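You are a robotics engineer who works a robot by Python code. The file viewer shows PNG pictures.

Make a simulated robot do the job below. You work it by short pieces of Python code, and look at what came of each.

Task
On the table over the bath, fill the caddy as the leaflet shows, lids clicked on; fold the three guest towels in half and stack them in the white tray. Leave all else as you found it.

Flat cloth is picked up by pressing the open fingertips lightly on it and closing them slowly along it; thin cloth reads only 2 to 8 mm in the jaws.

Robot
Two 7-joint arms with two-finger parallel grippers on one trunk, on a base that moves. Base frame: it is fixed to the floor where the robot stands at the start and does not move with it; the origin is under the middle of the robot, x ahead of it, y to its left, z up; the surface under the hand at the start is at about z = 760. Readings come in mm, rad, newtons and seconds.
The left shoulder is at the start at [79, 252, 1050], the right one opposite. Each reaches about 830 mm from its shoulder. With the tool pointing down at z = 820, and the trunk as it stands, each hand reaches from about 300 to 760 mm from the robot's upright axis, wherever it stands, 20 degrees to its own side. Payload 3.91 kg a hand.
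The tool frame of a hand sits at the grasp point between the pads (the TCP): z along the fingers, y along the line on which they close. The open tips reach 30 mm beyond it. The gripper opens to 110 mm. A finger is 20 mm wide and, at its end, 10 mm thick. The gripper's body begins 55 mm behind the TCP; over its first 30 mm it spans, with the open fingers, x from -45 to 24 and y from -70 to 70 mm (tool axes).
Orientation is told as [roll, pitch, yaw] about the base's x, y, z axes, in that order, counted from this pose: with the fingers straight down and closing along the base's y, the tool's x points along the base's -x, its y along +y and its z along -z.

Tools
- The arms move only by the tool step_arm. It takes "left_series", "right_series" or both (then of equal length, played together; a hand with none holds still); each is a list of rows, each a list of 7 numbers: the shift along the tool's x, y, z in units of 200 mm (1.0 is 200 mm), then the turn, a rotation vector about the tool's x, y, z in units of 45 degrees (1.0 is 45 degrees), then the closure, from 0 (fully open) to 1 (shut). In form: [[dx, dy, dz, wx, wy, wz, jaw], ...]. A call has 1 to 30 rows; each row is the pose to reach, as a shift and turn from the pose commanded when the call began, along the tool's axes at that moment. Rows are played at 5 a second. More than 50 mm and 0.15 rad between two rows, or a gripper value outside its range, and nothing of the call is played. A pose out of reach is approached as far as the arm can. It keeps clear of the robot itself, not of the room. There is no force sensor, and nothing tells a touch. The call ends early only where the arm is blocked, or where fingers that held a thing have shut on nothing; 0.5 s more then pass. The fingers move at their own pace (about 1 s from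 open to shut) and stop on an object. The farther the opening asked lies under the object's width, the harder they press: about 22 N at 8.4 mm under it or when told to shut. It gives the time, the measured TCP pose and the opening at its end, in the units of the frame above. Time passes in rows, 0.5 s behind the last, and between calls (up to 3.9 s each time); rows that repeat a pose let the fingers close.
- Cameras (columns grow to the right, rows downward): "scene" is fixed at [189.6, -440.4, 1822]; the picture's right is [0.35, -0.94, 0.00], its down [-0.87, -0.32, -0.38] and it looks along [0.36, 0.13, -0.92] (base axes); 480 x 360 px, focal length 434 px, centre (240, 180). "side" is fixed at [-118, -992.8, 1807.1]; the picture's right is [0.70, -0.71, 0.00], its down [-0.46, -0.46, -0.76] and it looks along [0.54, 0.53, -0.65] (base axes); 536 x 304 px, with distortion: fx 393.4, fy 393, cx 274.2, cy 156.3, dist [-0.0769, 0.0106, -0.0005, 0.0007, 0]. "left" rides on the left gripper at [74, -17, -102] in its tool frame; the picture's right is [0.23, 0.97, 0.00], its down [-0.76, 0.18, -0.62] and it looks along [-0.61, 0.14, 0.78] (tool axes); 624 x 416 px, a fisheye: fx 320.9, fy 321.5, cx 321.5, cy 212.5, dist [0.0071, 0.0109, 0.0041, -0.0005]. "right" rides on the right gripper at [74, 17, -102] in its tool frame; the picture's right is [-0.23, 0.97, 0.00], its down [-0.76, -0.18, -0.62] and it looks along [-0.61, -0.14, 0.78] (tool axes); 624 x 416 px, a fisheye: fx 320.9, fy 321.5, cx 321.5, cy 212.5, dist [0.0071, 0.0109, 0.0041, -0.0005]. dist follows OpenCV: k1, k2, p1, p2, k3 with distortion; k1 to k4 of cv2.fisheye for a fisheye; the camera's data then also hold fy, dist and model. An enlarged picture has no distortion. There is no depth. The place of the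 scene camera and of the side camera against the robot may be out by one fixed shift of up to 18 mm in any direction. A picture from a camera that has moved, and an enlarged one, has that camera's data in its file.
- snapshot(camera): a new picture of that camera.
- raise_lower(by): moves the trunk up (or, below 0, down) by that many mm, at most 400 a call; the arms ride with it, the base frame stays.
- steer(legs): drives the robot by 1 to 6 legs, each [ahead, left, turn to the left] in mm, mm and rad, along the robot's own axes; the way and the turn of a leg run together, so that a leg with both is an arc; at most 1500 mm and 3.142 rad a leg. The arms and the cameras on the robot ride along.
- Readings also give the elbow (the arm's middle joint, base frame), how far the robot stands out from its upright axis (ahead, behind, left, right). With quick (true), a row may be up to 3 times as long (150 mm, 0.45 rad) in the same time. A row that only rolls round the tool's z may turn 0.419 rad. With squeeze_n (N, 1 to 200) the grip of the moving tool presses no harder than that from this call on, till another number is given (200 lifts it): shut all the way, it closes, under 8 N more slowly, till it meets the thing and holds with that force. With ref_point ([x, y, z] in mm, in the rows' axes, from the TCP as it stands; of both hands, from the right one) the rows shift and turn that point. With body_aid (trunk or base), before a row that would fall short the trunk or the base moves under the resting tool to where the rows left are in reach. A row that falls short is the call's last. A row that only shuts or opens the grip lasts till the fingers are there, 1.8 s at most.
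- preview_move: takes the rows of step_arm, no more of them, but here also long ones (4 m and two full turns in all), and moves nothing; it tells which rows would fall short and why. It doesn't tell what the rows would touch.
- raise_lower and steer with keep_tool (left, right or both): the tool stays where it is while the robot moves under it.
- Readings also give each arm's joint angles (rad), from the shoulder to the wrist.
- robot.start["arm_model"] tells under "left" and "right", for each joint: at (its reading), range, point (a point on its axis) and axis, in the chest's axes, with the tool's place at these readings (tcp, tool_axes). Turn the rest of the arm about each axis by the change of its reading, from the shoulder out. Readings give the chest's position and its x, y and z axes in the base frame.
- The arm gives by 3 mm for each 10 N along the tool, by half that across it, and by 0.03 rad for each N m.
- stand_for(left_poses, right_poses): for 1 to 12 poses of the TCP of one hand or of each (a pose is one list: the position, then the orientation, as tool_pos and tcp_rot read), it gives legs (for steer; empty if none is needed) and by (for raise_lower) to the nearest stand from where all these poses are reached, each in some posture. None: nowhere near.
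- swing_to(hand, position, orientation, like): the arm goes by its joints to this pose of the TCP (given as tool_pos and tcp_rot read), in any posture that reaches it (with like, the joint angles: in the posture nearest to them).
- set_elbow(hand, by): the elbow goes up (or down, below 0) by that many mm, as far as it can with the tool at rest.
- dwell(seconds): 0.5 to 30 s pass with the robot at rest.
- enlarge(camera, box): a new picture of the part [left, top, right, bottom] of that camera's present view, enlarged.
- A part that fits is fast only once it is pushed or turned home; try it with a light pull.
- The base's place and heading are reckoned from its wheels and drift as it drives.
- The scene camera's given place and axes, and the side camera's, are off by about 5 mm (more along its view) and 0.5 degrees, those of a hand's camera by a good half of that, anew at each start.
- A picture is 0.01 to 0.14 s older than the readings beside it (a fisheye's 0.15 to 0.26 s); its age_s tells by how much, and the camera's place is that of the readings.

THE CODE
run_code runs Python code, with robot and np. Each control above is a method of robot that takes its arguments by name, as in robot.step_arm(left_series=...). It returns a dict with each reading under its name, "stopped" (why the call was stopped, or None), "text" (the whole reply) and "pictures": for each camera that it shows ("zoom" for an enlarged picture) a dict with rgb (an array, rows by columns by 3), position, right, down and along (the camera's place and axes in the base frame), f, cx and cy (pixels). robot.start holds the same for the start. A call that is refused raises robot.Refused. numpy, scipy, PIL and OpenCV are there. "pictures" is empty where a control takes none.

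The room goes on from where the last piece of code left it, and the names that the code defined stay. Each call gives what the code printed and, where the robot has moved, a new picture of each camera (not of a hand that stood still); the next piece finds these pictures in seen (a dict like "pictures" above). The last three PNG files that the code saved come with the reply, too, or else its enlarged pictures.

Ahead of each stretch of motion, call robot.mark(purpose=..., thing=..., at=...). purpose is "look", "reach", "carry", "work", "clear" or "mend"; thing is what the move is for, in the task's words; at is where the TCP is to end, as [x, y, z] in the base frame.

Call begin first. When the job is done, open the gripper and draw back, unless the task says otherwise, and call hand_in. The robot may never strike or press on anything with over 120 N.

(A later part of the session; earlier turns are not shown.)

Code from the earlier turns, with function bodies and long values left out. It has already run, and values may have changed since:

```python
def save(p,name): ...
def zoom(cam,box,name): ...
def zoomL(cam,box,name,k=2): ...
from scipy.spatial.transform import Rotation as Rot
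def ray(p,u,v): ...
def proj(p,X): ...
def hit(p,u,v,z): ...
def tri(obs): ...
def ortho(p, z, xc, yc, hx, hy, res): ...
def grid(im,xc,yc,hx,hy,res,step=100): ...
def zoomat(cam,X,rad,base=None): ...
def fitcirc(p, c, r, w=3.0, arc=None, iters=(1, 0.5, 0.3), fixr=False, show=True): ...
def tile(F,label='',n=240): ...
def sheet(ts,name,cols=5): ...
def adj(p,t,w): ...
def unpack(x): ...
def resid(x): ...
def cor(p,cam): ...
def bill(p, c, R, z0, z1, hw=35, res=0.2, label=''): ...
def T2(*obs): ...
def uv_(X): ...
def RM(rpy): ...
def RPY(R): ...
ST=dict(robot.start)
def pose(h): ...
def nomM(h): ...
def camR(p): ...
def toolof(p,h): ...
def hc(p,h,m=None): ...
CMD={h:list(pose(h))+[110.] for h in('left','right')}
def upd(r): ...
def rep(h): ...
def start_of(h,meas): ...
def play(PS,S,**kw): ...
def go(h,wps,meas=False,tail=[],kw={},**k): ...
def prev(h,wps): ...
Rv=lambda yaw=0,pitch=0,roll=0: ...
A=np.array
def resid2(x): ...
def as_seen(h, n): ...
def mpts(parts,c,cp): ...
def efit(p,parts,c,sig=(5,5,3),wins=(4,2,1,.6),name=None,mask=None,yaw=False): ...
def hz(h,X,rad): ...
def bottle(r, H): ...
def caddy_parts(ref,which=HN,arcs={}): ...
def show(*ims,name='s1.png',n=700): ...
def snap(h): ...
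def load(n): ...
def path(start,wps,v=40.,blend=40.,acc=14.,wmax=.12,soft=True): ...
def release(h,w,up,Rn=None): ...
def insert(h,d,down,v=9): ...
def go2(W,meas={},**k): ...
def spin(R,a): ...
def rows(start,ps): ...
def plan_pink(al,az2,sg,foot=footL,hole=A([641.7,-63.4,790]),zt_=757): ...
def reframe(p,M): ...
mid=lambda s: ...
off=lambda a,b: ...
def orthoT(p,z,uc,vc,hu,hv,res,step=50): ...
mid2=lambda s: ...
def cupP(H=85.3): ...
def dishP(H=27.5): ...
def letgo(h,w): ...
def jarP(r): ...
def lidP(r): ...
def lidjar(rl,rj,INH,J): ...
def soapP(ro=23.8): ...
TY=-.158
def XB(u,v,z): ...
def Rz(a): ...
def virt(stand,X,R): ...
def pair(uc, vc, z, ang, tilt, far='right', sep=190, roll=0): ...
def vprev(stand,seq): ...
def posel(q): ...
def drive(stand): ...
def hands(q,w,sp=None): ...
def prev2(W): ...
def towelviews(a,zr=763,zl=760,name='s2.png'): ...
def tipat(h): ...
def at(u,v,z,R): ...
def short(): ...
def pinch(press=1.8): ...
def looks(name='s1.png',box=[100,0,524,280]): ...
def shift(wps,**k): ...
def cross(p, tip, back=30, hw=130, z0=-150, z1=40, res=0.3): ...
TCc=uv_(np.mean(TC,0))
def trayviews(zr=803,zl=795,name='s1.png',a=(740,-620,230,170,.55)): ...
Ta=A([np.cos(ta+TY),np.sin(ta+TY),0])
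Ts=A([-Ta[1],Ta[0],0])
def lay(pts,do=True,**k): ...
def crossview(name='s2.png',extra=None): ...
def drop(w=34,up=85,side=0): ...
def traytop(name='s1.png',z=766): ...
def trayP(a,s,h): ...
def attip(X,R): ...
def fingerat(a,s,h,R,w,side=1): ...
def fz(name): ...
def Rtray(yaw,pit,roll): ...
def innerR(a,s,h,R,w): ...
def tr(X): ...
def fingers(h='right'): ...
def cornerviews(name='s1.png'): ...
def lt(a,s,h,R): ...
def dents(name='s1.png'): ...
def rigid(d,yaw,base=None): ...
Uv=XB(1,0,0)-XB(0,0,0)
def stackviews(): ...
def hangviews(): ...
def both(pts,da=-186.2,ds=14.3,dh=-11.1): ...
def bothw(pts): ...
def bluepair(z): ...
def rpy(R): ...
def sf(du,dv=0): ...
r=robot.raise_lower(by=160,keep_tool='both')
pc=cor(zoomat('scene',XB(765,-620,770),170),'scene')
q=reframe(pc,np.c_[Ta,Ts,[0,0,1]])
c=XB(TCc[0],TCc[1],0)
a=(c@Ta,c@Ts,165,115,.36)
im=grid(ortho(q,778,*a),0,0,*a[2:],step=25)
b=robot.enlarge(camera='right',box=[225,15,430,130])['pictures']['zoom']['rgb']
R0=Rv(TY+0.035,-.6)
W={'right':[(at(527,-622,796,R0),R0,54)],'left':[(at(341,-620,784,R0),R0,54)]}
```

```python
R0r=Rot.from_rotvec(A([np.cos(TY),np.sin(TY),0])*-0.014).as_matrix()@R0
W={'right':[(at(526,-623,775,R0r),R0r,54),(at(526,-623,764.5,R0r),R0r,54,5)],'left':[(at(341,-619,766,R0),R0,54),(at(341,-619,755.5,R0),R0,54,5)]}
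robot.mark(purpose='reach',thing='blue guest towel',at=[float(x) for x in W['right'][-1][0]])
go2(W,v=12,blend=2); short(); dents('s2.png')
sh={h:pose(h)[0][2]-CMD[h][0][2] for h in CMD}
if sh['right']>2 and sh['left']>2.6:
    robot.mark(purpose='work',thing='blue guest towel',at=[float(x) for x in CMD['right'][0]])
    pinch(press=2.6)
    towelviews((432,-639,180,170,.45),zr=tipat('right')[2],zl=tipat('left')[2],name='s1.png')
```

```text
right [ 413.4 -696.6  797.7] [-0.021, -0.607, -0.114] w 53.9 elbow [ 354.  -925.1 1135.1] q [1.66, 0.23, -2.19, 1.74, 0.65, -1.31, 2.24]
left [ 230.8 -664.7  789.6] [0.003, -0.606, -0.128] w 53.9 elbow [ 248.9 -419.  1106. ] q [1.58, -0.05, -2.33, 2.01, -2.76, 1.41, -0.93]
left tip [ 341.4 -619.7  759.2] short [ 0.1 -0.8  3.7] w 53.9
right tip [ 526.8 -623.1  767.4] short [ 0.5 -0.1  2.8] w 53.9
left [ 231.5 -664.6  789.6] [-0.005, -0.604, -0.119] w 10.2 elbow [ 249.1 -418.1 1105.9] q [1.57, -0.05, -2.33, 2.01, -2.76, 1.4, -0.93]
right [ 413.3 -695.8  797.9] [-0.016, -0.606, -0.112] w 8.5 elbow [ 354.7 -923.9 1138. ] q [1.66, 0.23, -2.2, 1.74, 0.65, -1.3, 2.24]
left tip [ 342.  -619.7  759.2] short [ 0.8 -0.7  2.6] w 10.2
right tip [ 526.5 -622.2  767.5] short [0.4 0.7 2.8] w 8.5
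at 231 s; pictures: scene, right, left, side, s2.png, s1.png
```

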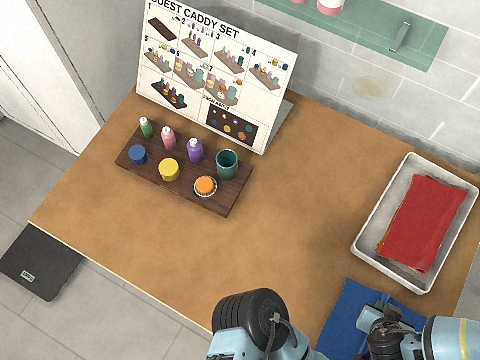

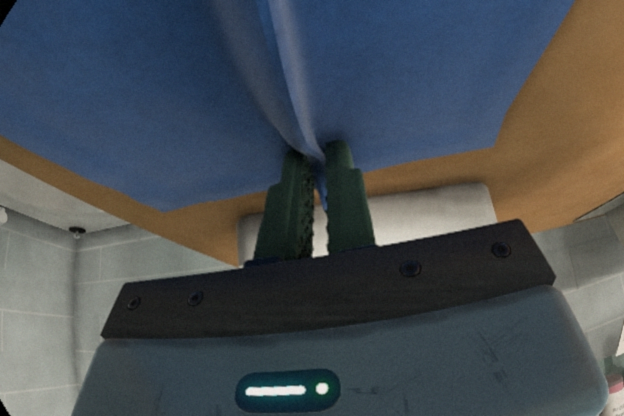

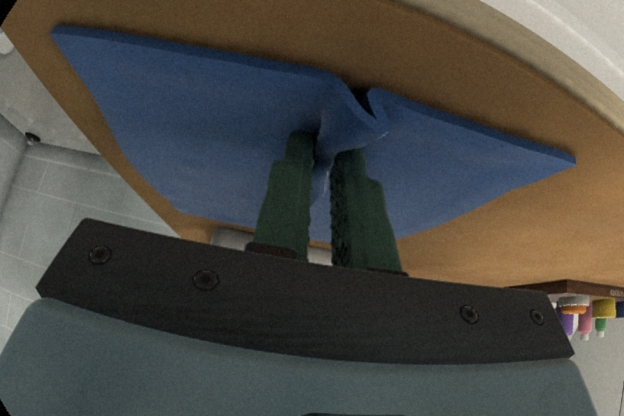

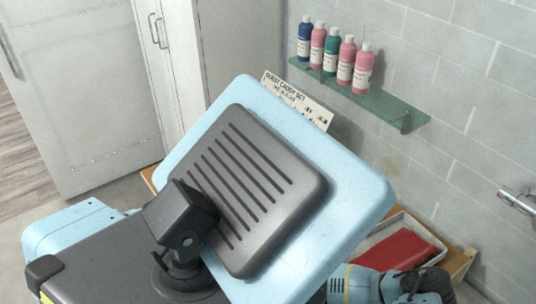

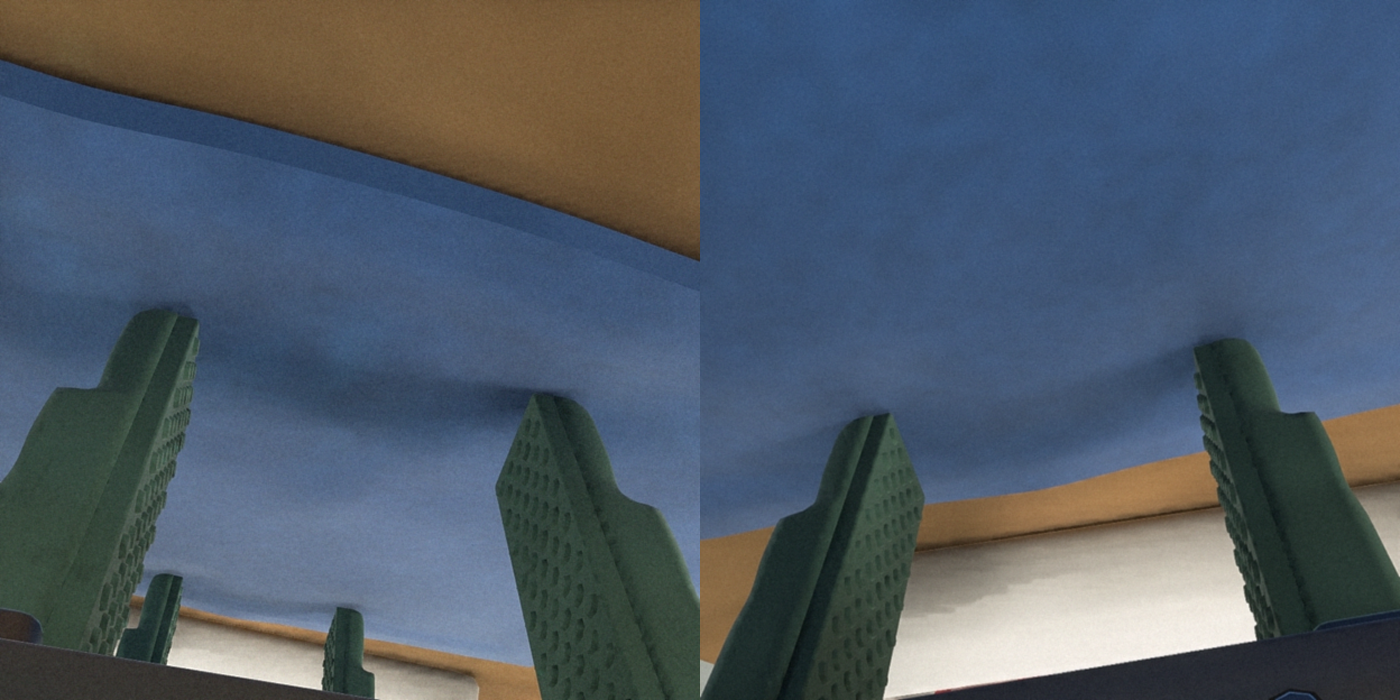

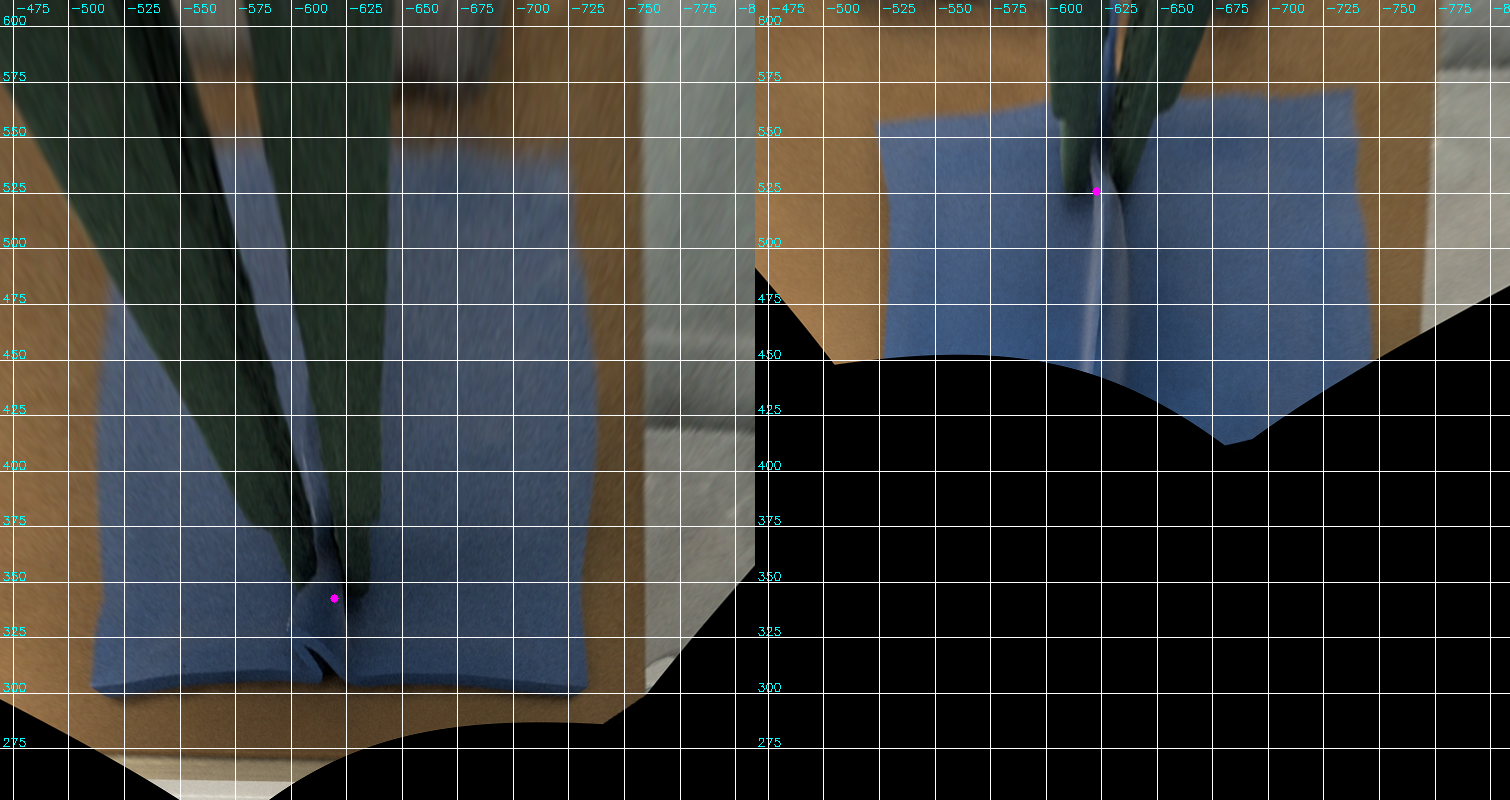

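```python
for h in CMD: CMD[h][0]=A([CMD[h][0][0],CMD[h][0][1],pose(h)[0][2]-1.5])
tipR=CMD['right'][0]+CMD['right'][1]@A([10,0,30]); print(tr(tipR))
def bp(a,s,h,yaw=-0.115): return rigid(trayP(a,s,h)-tipR,yaw,base=B0)
B0={h:list(CMD[h]) for h in CMD}
t0=tr(tipR)
seq=[bp(t0[0],t0[1],95,0),bp(t0[0]+25,t0[1]+12,180,-0.03),bp(20,58,182),bp(50,60,180),bp(70,60,175),bp(90,60,165),bp(90,58,138),bp(90,-55,44)]
prev2({h:[q[h] for q in seq] for h in CMD})
print(tr(seq[-1]['left'][0]+seq[-1]['left'][1]@A([10,0,30])))
```

```text
[-240.8  -24.2   -0.5]
left hand would fall short: row 8 (row 8: the arm would meet the robot's body; short by 25.0 mm and 0.0 rad; the last pose is in reach with the trunk moved by -50.0 mm; with body_aid the robot looks for a place from which the rows are in reach)
right hand would fall short: row 4, 5, 6, 7, 8 (row 4: the arm is stretched; short by 7.0 mm and 0.0 rad; the last pose is in reach with the trunk moved by -100.0 mm; with body_aid the robot looks for a place from which the rows are in reach)
[-94.9 -47.5  35.7]
at 231 s; pictures: scene, side
```

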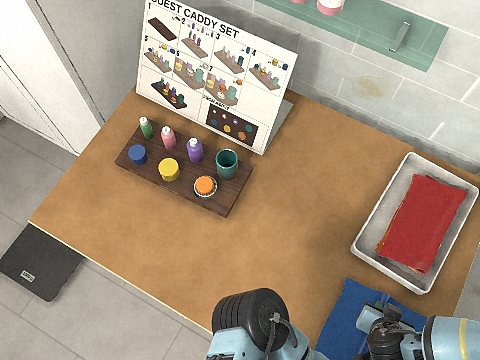

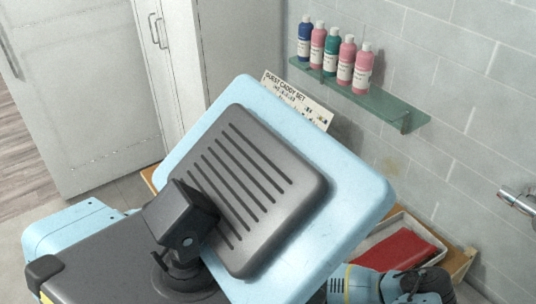

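```python
robot.mark(purpose='work',thing='blue guest towel',at=[float(x) for x in bp(90,-55,44)['right'][0]])
seq=[bp(t0[0],t0[1],100,0)+() if False else bp(t0[0],t0[1],100,0),bp(t0[0]+20,t0[1]+8,180,-0.02),bp(10,56,182)]
go2({h:[seq[0][h]+(20,),seq[1][h]+(22,),seq[2][h]+(30,)] for h in CMD},v=30,acc=8,blend=40); short()
robot.mark(purpose='carry',thing='blue guest towel',at=[float(x) for x in bp(90,-55,44)['right'][0]])
r=robot.raise_lower(by=-160,keep_tool='both'); upd(r); print(r['stopped']); short()
for h in CMD: CMD[h]=[*pose(h),0.]
print(ST['trunk travel left (down, up)'])
prev2({h:[bp(*p)[h] for p in((88,60,165),(88,58,138),(90,30,112),(90,-35,55),(90,-55,44))] for h in CMD})
traytop(name='s1.png',z=780)
```

```text
left [ 500.8 -627.3  971.5] [0.004, -0.602, -0.232] w 9.9 elbow [ 256.2 -352.2 1240.1] q [1.96, 0.16, -1.97, 1.56, -2.08, 0.91, -1.88]
right [ 675.6 -680.6  979.4] [-0.018, -0.602, -0.223] w 5.4 elbow [ 356.9 -865.1 1205. ] q [1.85, 0.06, -1.92, 0.78, 1.21, -1.12, 1.32]
left tip [ 602.  -541.2  941.1] short [2.  0.3 0.9] w 9.9
right tip [ 783.  -566.9  949. ] short [-0.4  0.3  0.5] w 5.4
None
left tip [ 602.2 -541.3  940.9] short [2.  0.3 0.6] w 9.8
right tip [ 782.6 -566.4  950.1] short [-0.6  0.9  1.6] w 5.4
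[-313.0, 201.0]
every row is in reach
at 238 s; pictures: scene, right, left, side, s1.png
```

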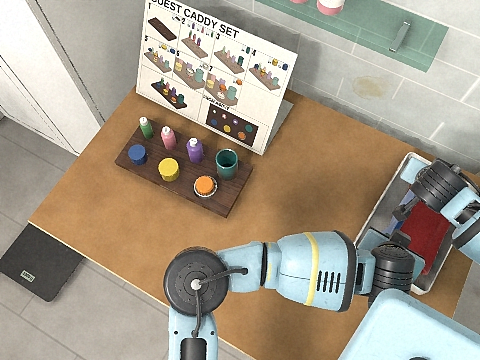

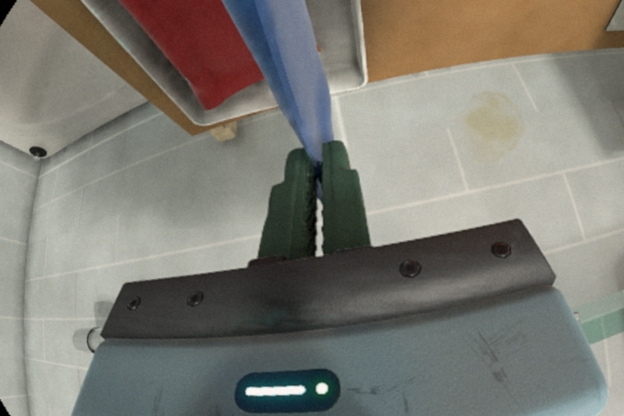

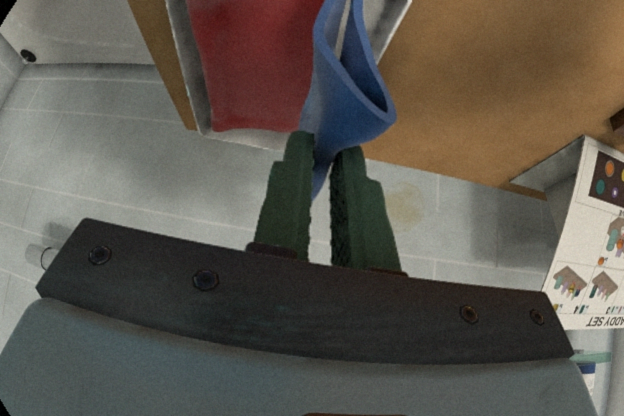

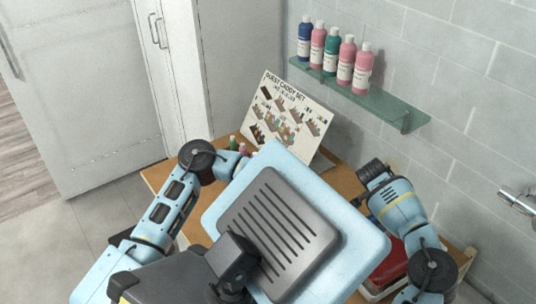

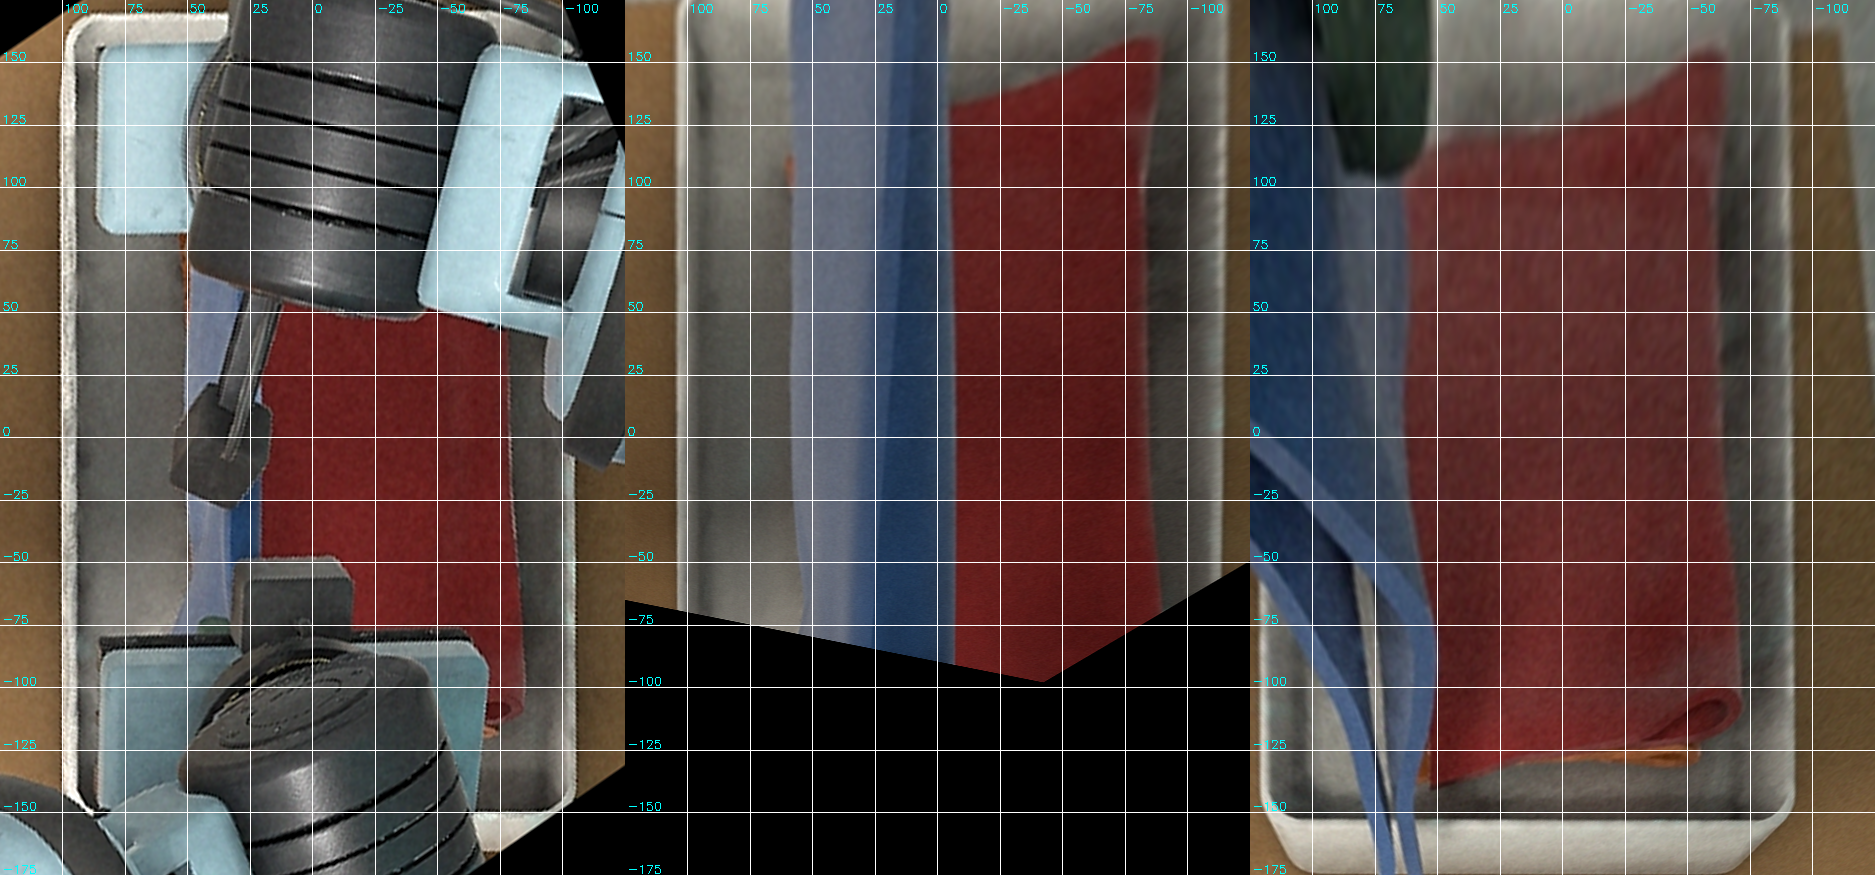

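```python
def golay(pts,**k):
    W={h:[bp(*p[:3])[h]+tuple(p[3:]) for p in pts] for h in CMD}; go2(W,**k); short()
golay([(88,60,168),(89,59,140,14),(90,30,113,12),(90,2,88,12)],v=26,acc=8,blend=14)
stackviews()
```

```text
left [ 562.2 -699.9  876.6] [0.002, -0.602, -0.241] w 9.8 elbow [ 308.9 -409.  1088. ] q [2.28, -0.04, -1.8, 1.35, -1.93, 1.05, -2.02]
right [ 739.1 -752.7  884.2] [-0.016, -0.599, -0.225] w 5.4 elbow [ 407.  -930.9 1074.8] q [2.24, 0.29, -1.83, 0.96, 1.22, -1.19, 1.21]
left tip [ 674.  -603.4  846.2] short [-0.5  0.1 -0. ] w 9.8
right tip [ 856.9 -628.1  853.8] short [-0.8  0.6 -0.7] w 5.4
at 242 s; pictures: scene, right, left, side, s2.png, s1.png
```

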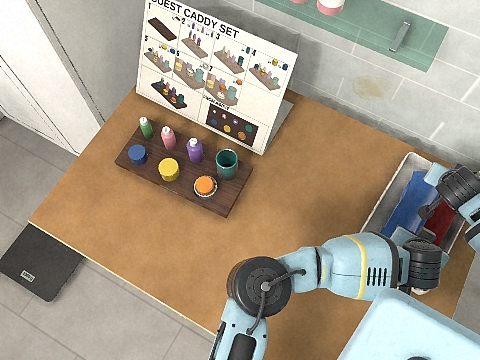

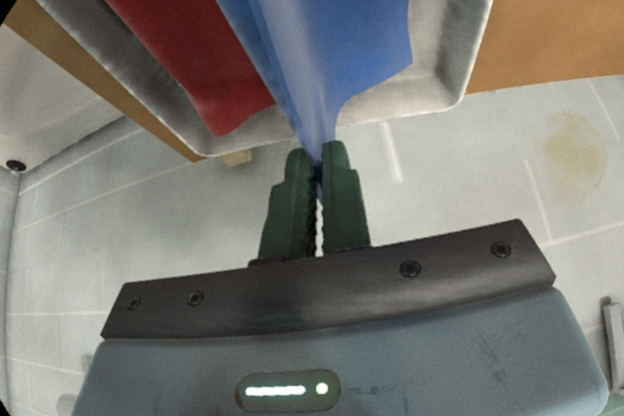

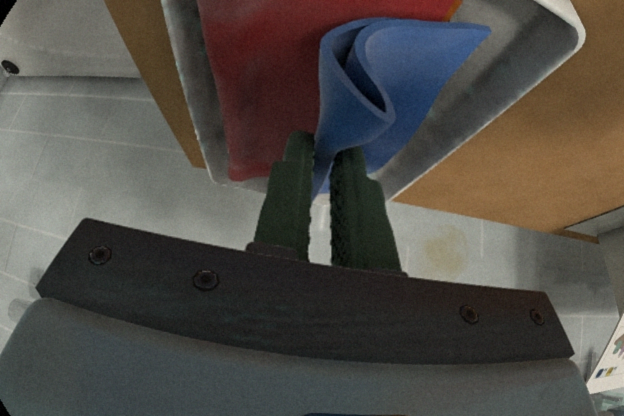

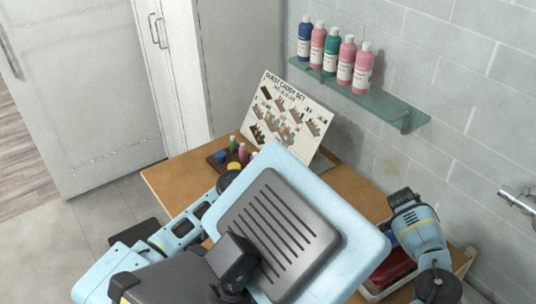

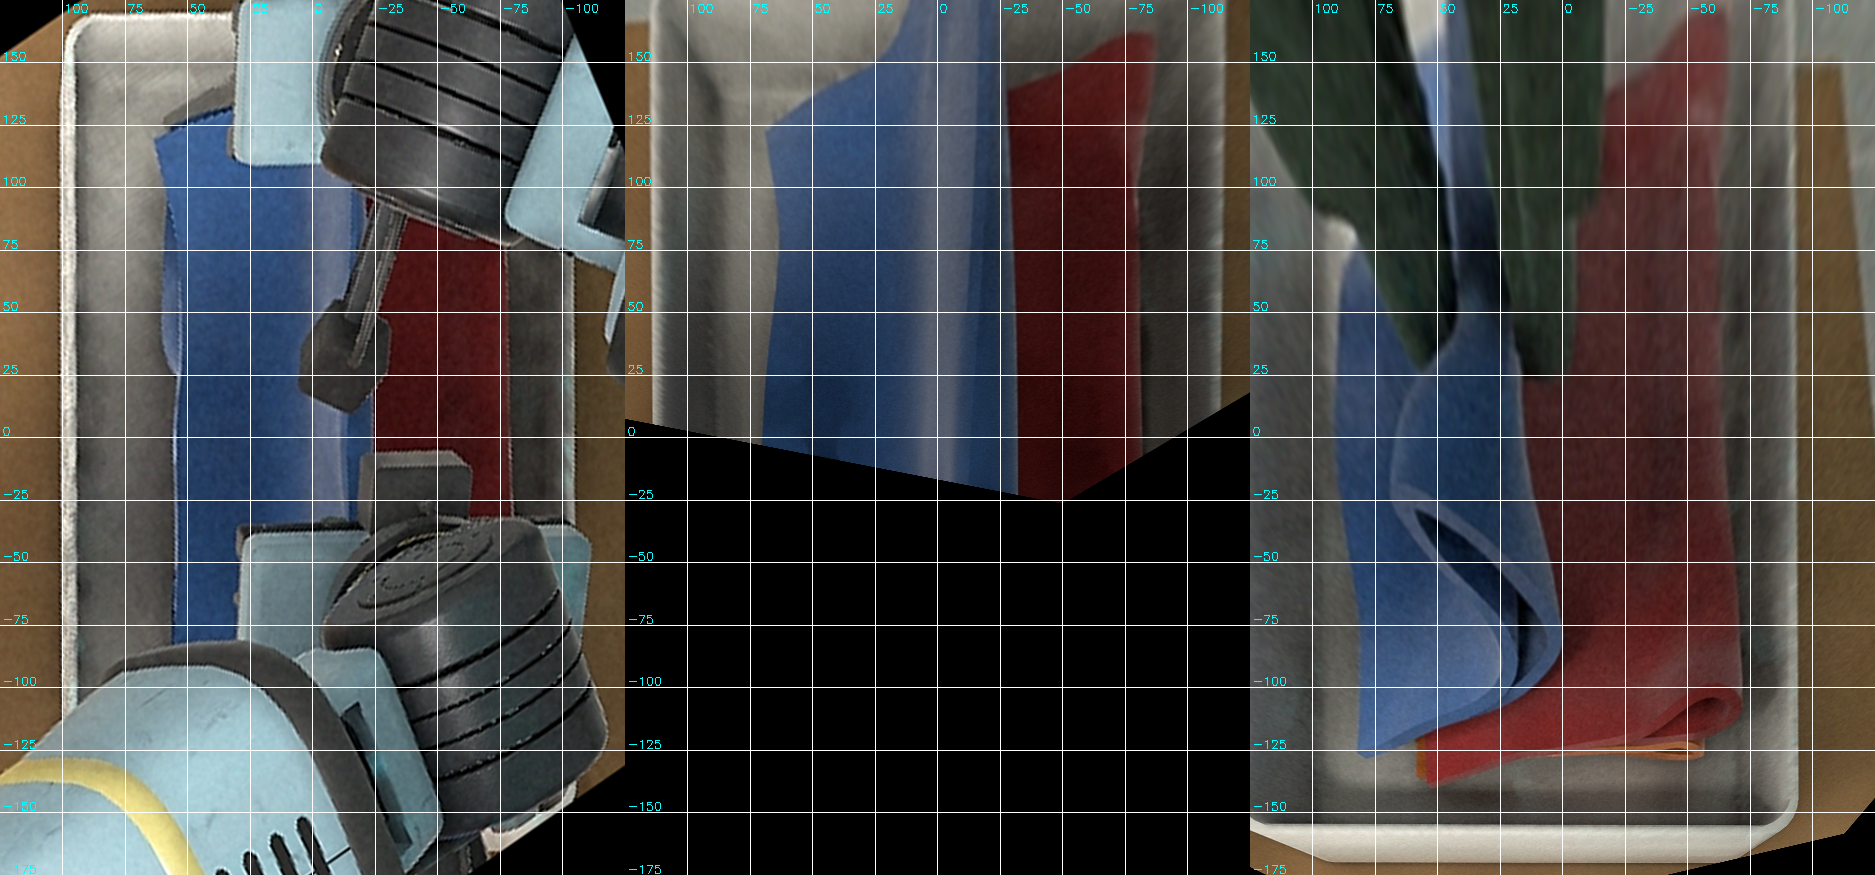

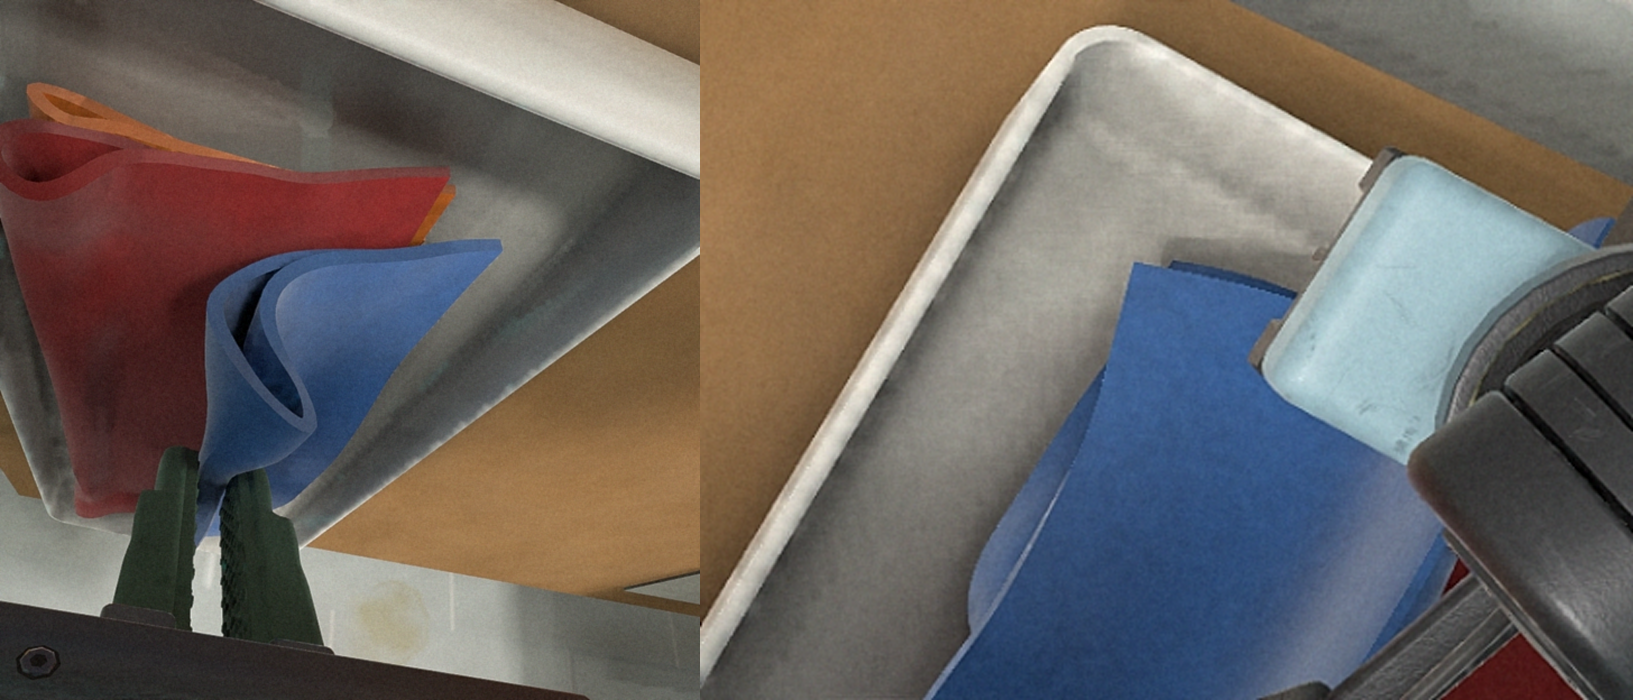

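```python
golay([(88,-30,64),(86,-58,48,9)],v=12,acc=8,blend=8)
def stackviews():
    a=robot.enlarge(camera='left',box=[200,0,580,220])['pictures']['zoom']['rgb']
    b=zoomat('scene',trayP(40,30,20),115)['rgb']
    traytop(name='s2.png',z=786); show(a,b,name='s1.png',n=800)
stackviews()
```

```text
left [ 543.5 -755.9  836.1] [0.004, -0.604, -0.239] w 9.8 elbow [ 311. -459. 1064.] q [2.21, -0.18, -1.84, 1.26, -2.0, 1.04, -1.92]
right [ 720.5 -809.8  844. ] [-0.017, -0.599, -0.223] w 5.4 elbow [ 401.1 -994.9 1062. ] q [2.21, 0.48, -1.86, 1.19, 1.13, -1.15, 1.3]
left tip [ 664.5 -661.6  805.7] short [-0.2  1.2 -0.5] w 9.8
right tip [ 847.5 -687.4  813.6] short [-0.4  0.6 -0.9] w 5.4
at 244 s; pictures: scene, right, left, side, s2.png, s1.png
```

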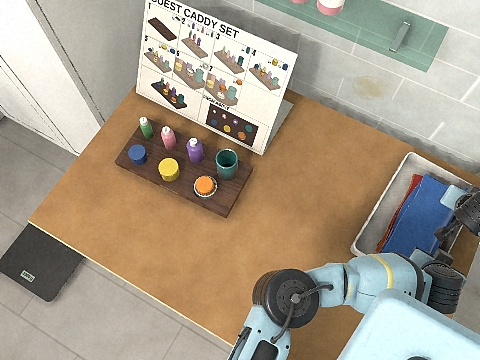

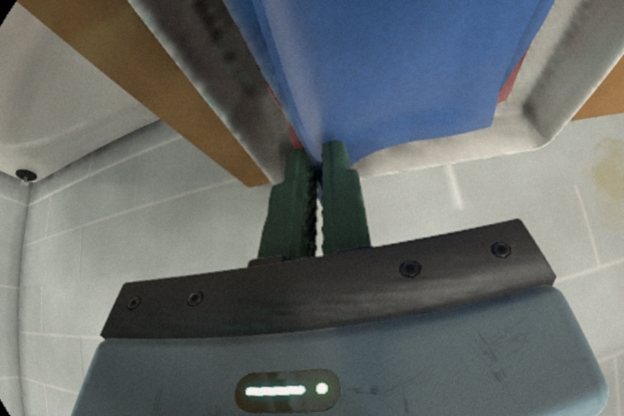

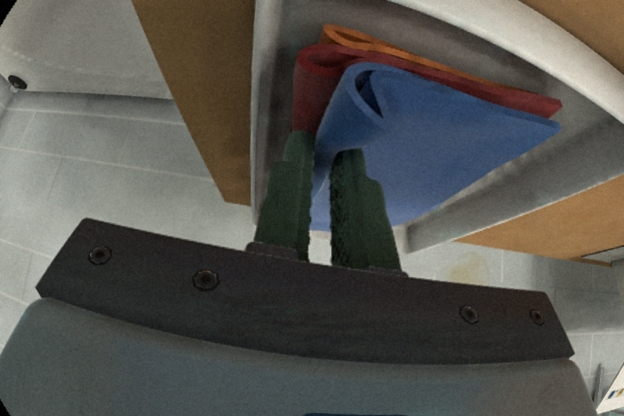

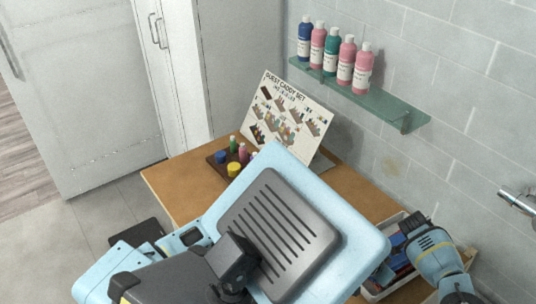

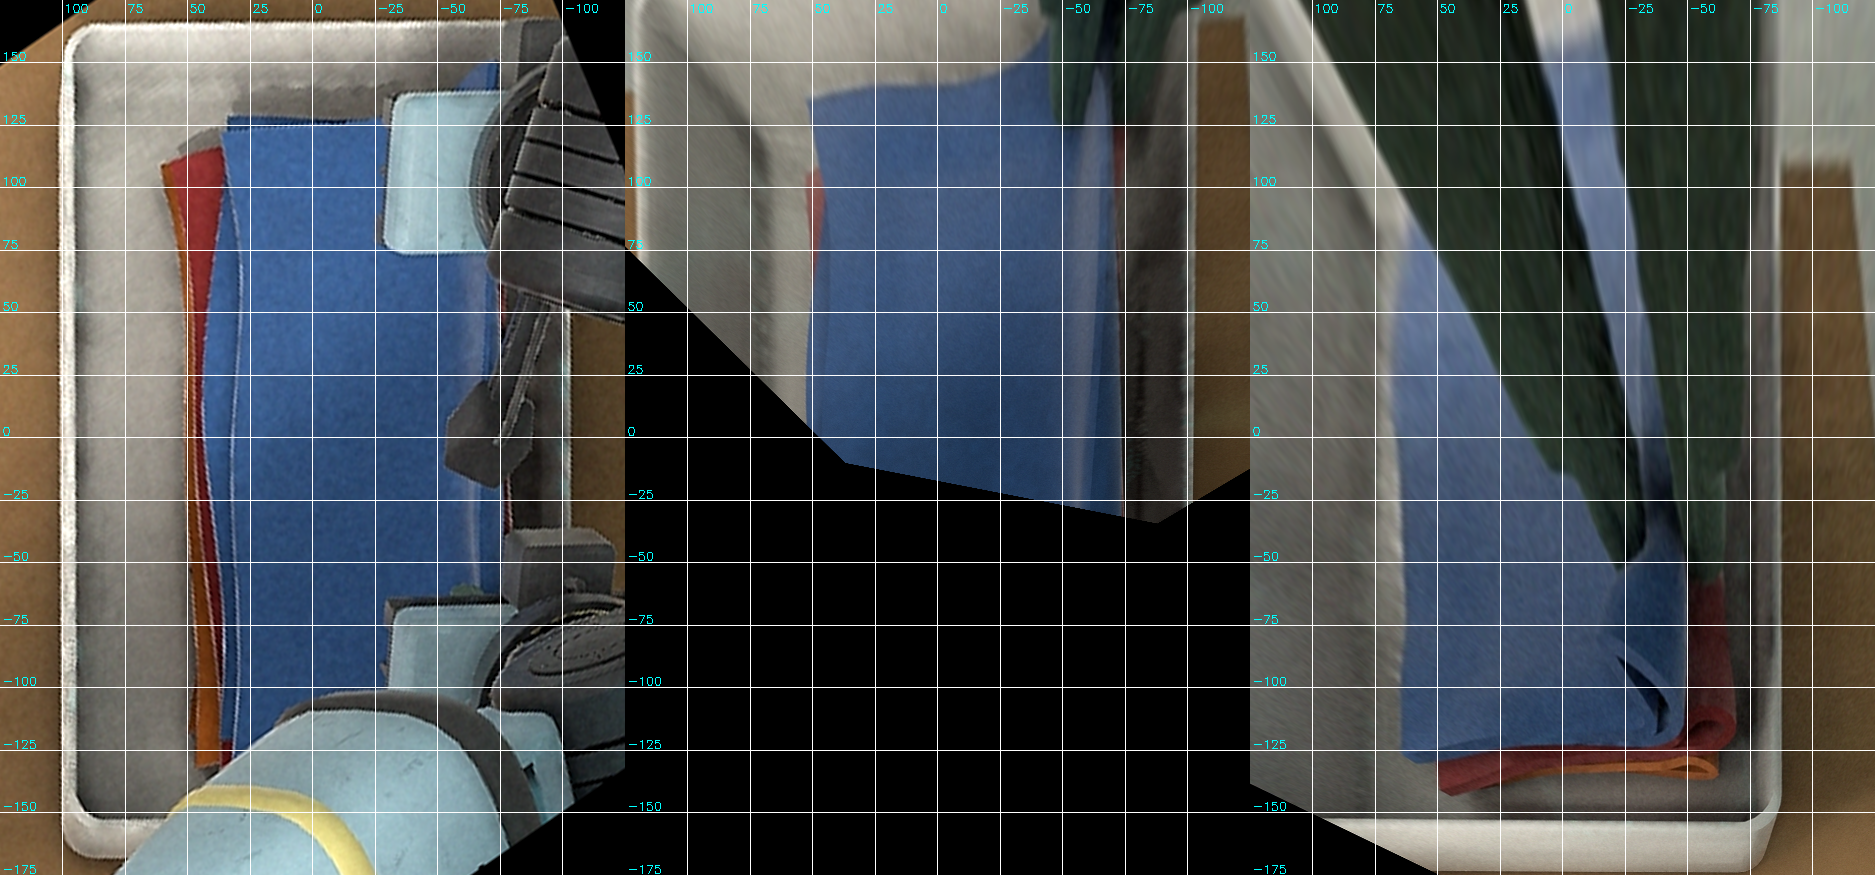

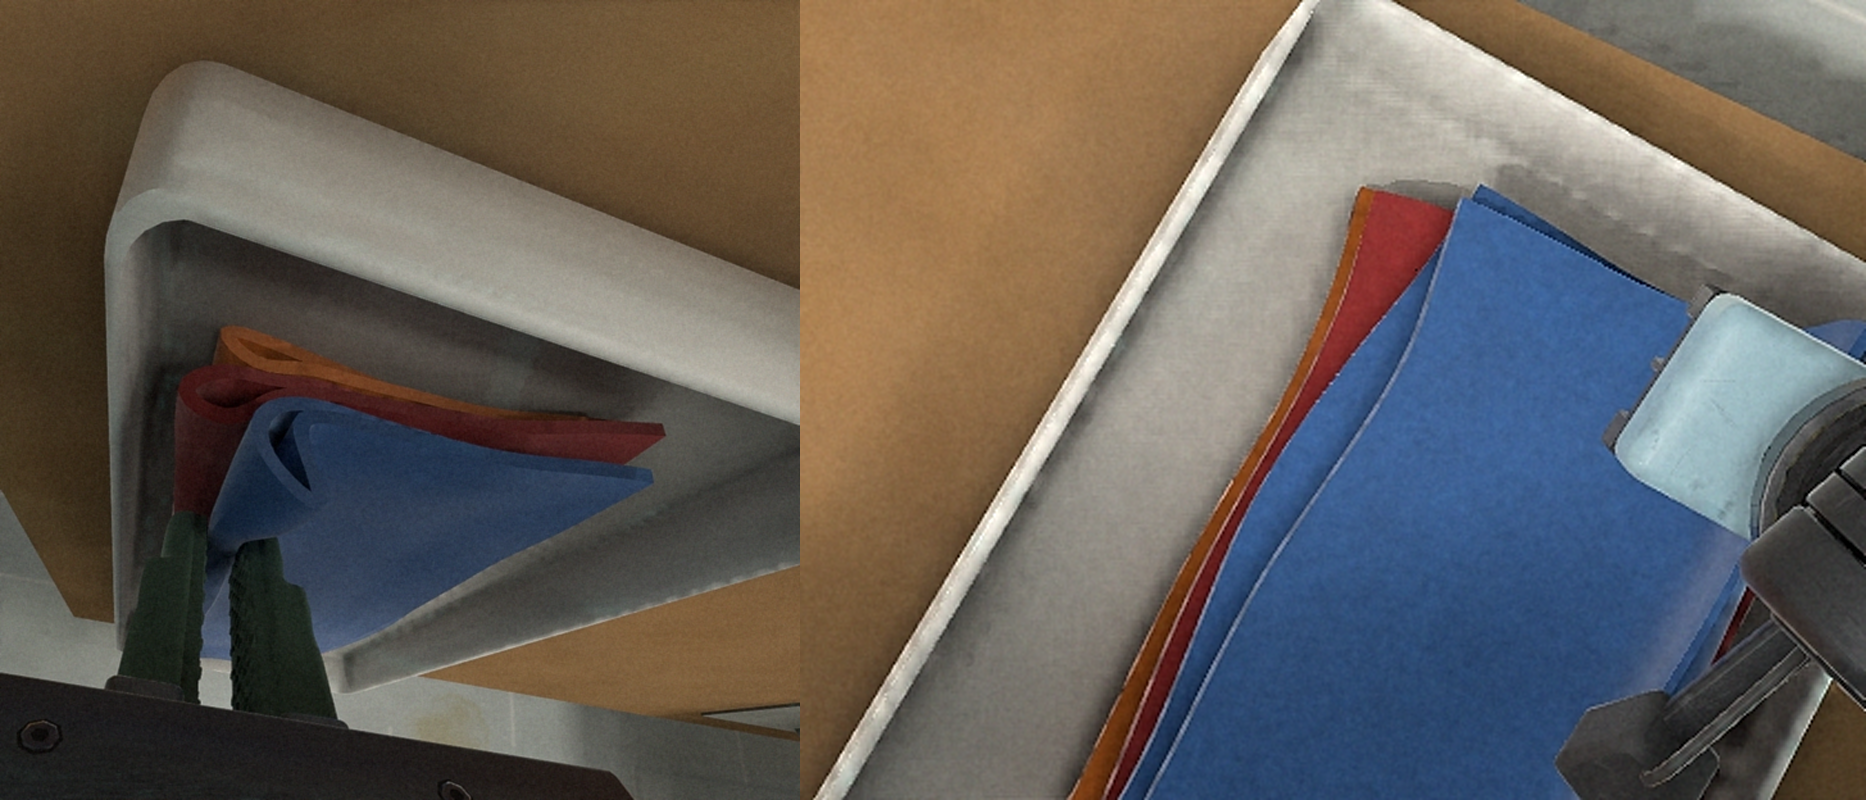

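```python
def bw(a,s,h,w,*v): q=bp(a,s,h); return {k:(q[k][0],q[k][1],w)+tuple(v) for k in q}
seq=[bw(86,-68,56,22,9),bw(82,-70,88,36),bw(40,-50,130,54)]
o=bw(86,-58,47,22)
robot.mark(purpose='clear',thing='blue guest towel',at=[float(x) for x in seq[-1]['right'][0]])
S={h:tuple(CMD[h]) for h in CMD}
PS={h:[o[h]]+path(o[h],[q[h] for q in seq],v=26,blend=14) for h in CMD}
play(PS,S); short(); stackviews()
```

```text
left [ 499.6 -737.9  917.7] [-0.005, -0.59, -0.234] w 52.5 elbow [ 305.  -420.9 1118.9] q [2.36, -0.07, -1.74, 1.52, -1.91, 1.18, -1.86]
right [ 679.3 -791.7  926. ] [-0.012, -0.605, -0.234] w 52.2 elbow [  392.  -1011.   1111.1] q [2.37, 0.53, -1.83, 1.41, 1.18, -1.32, 1.38]
left tip [ 617.8 -650.9  887.2] short [-1.6 -0.1 -0.9] w 52.5
right tip [ 804.2 -676.   895.6] short [ 0.9 -0.6 -0.9] w 52.2
at 246 s; pictures: scene, right, left, side, s2.png, s1.png
```

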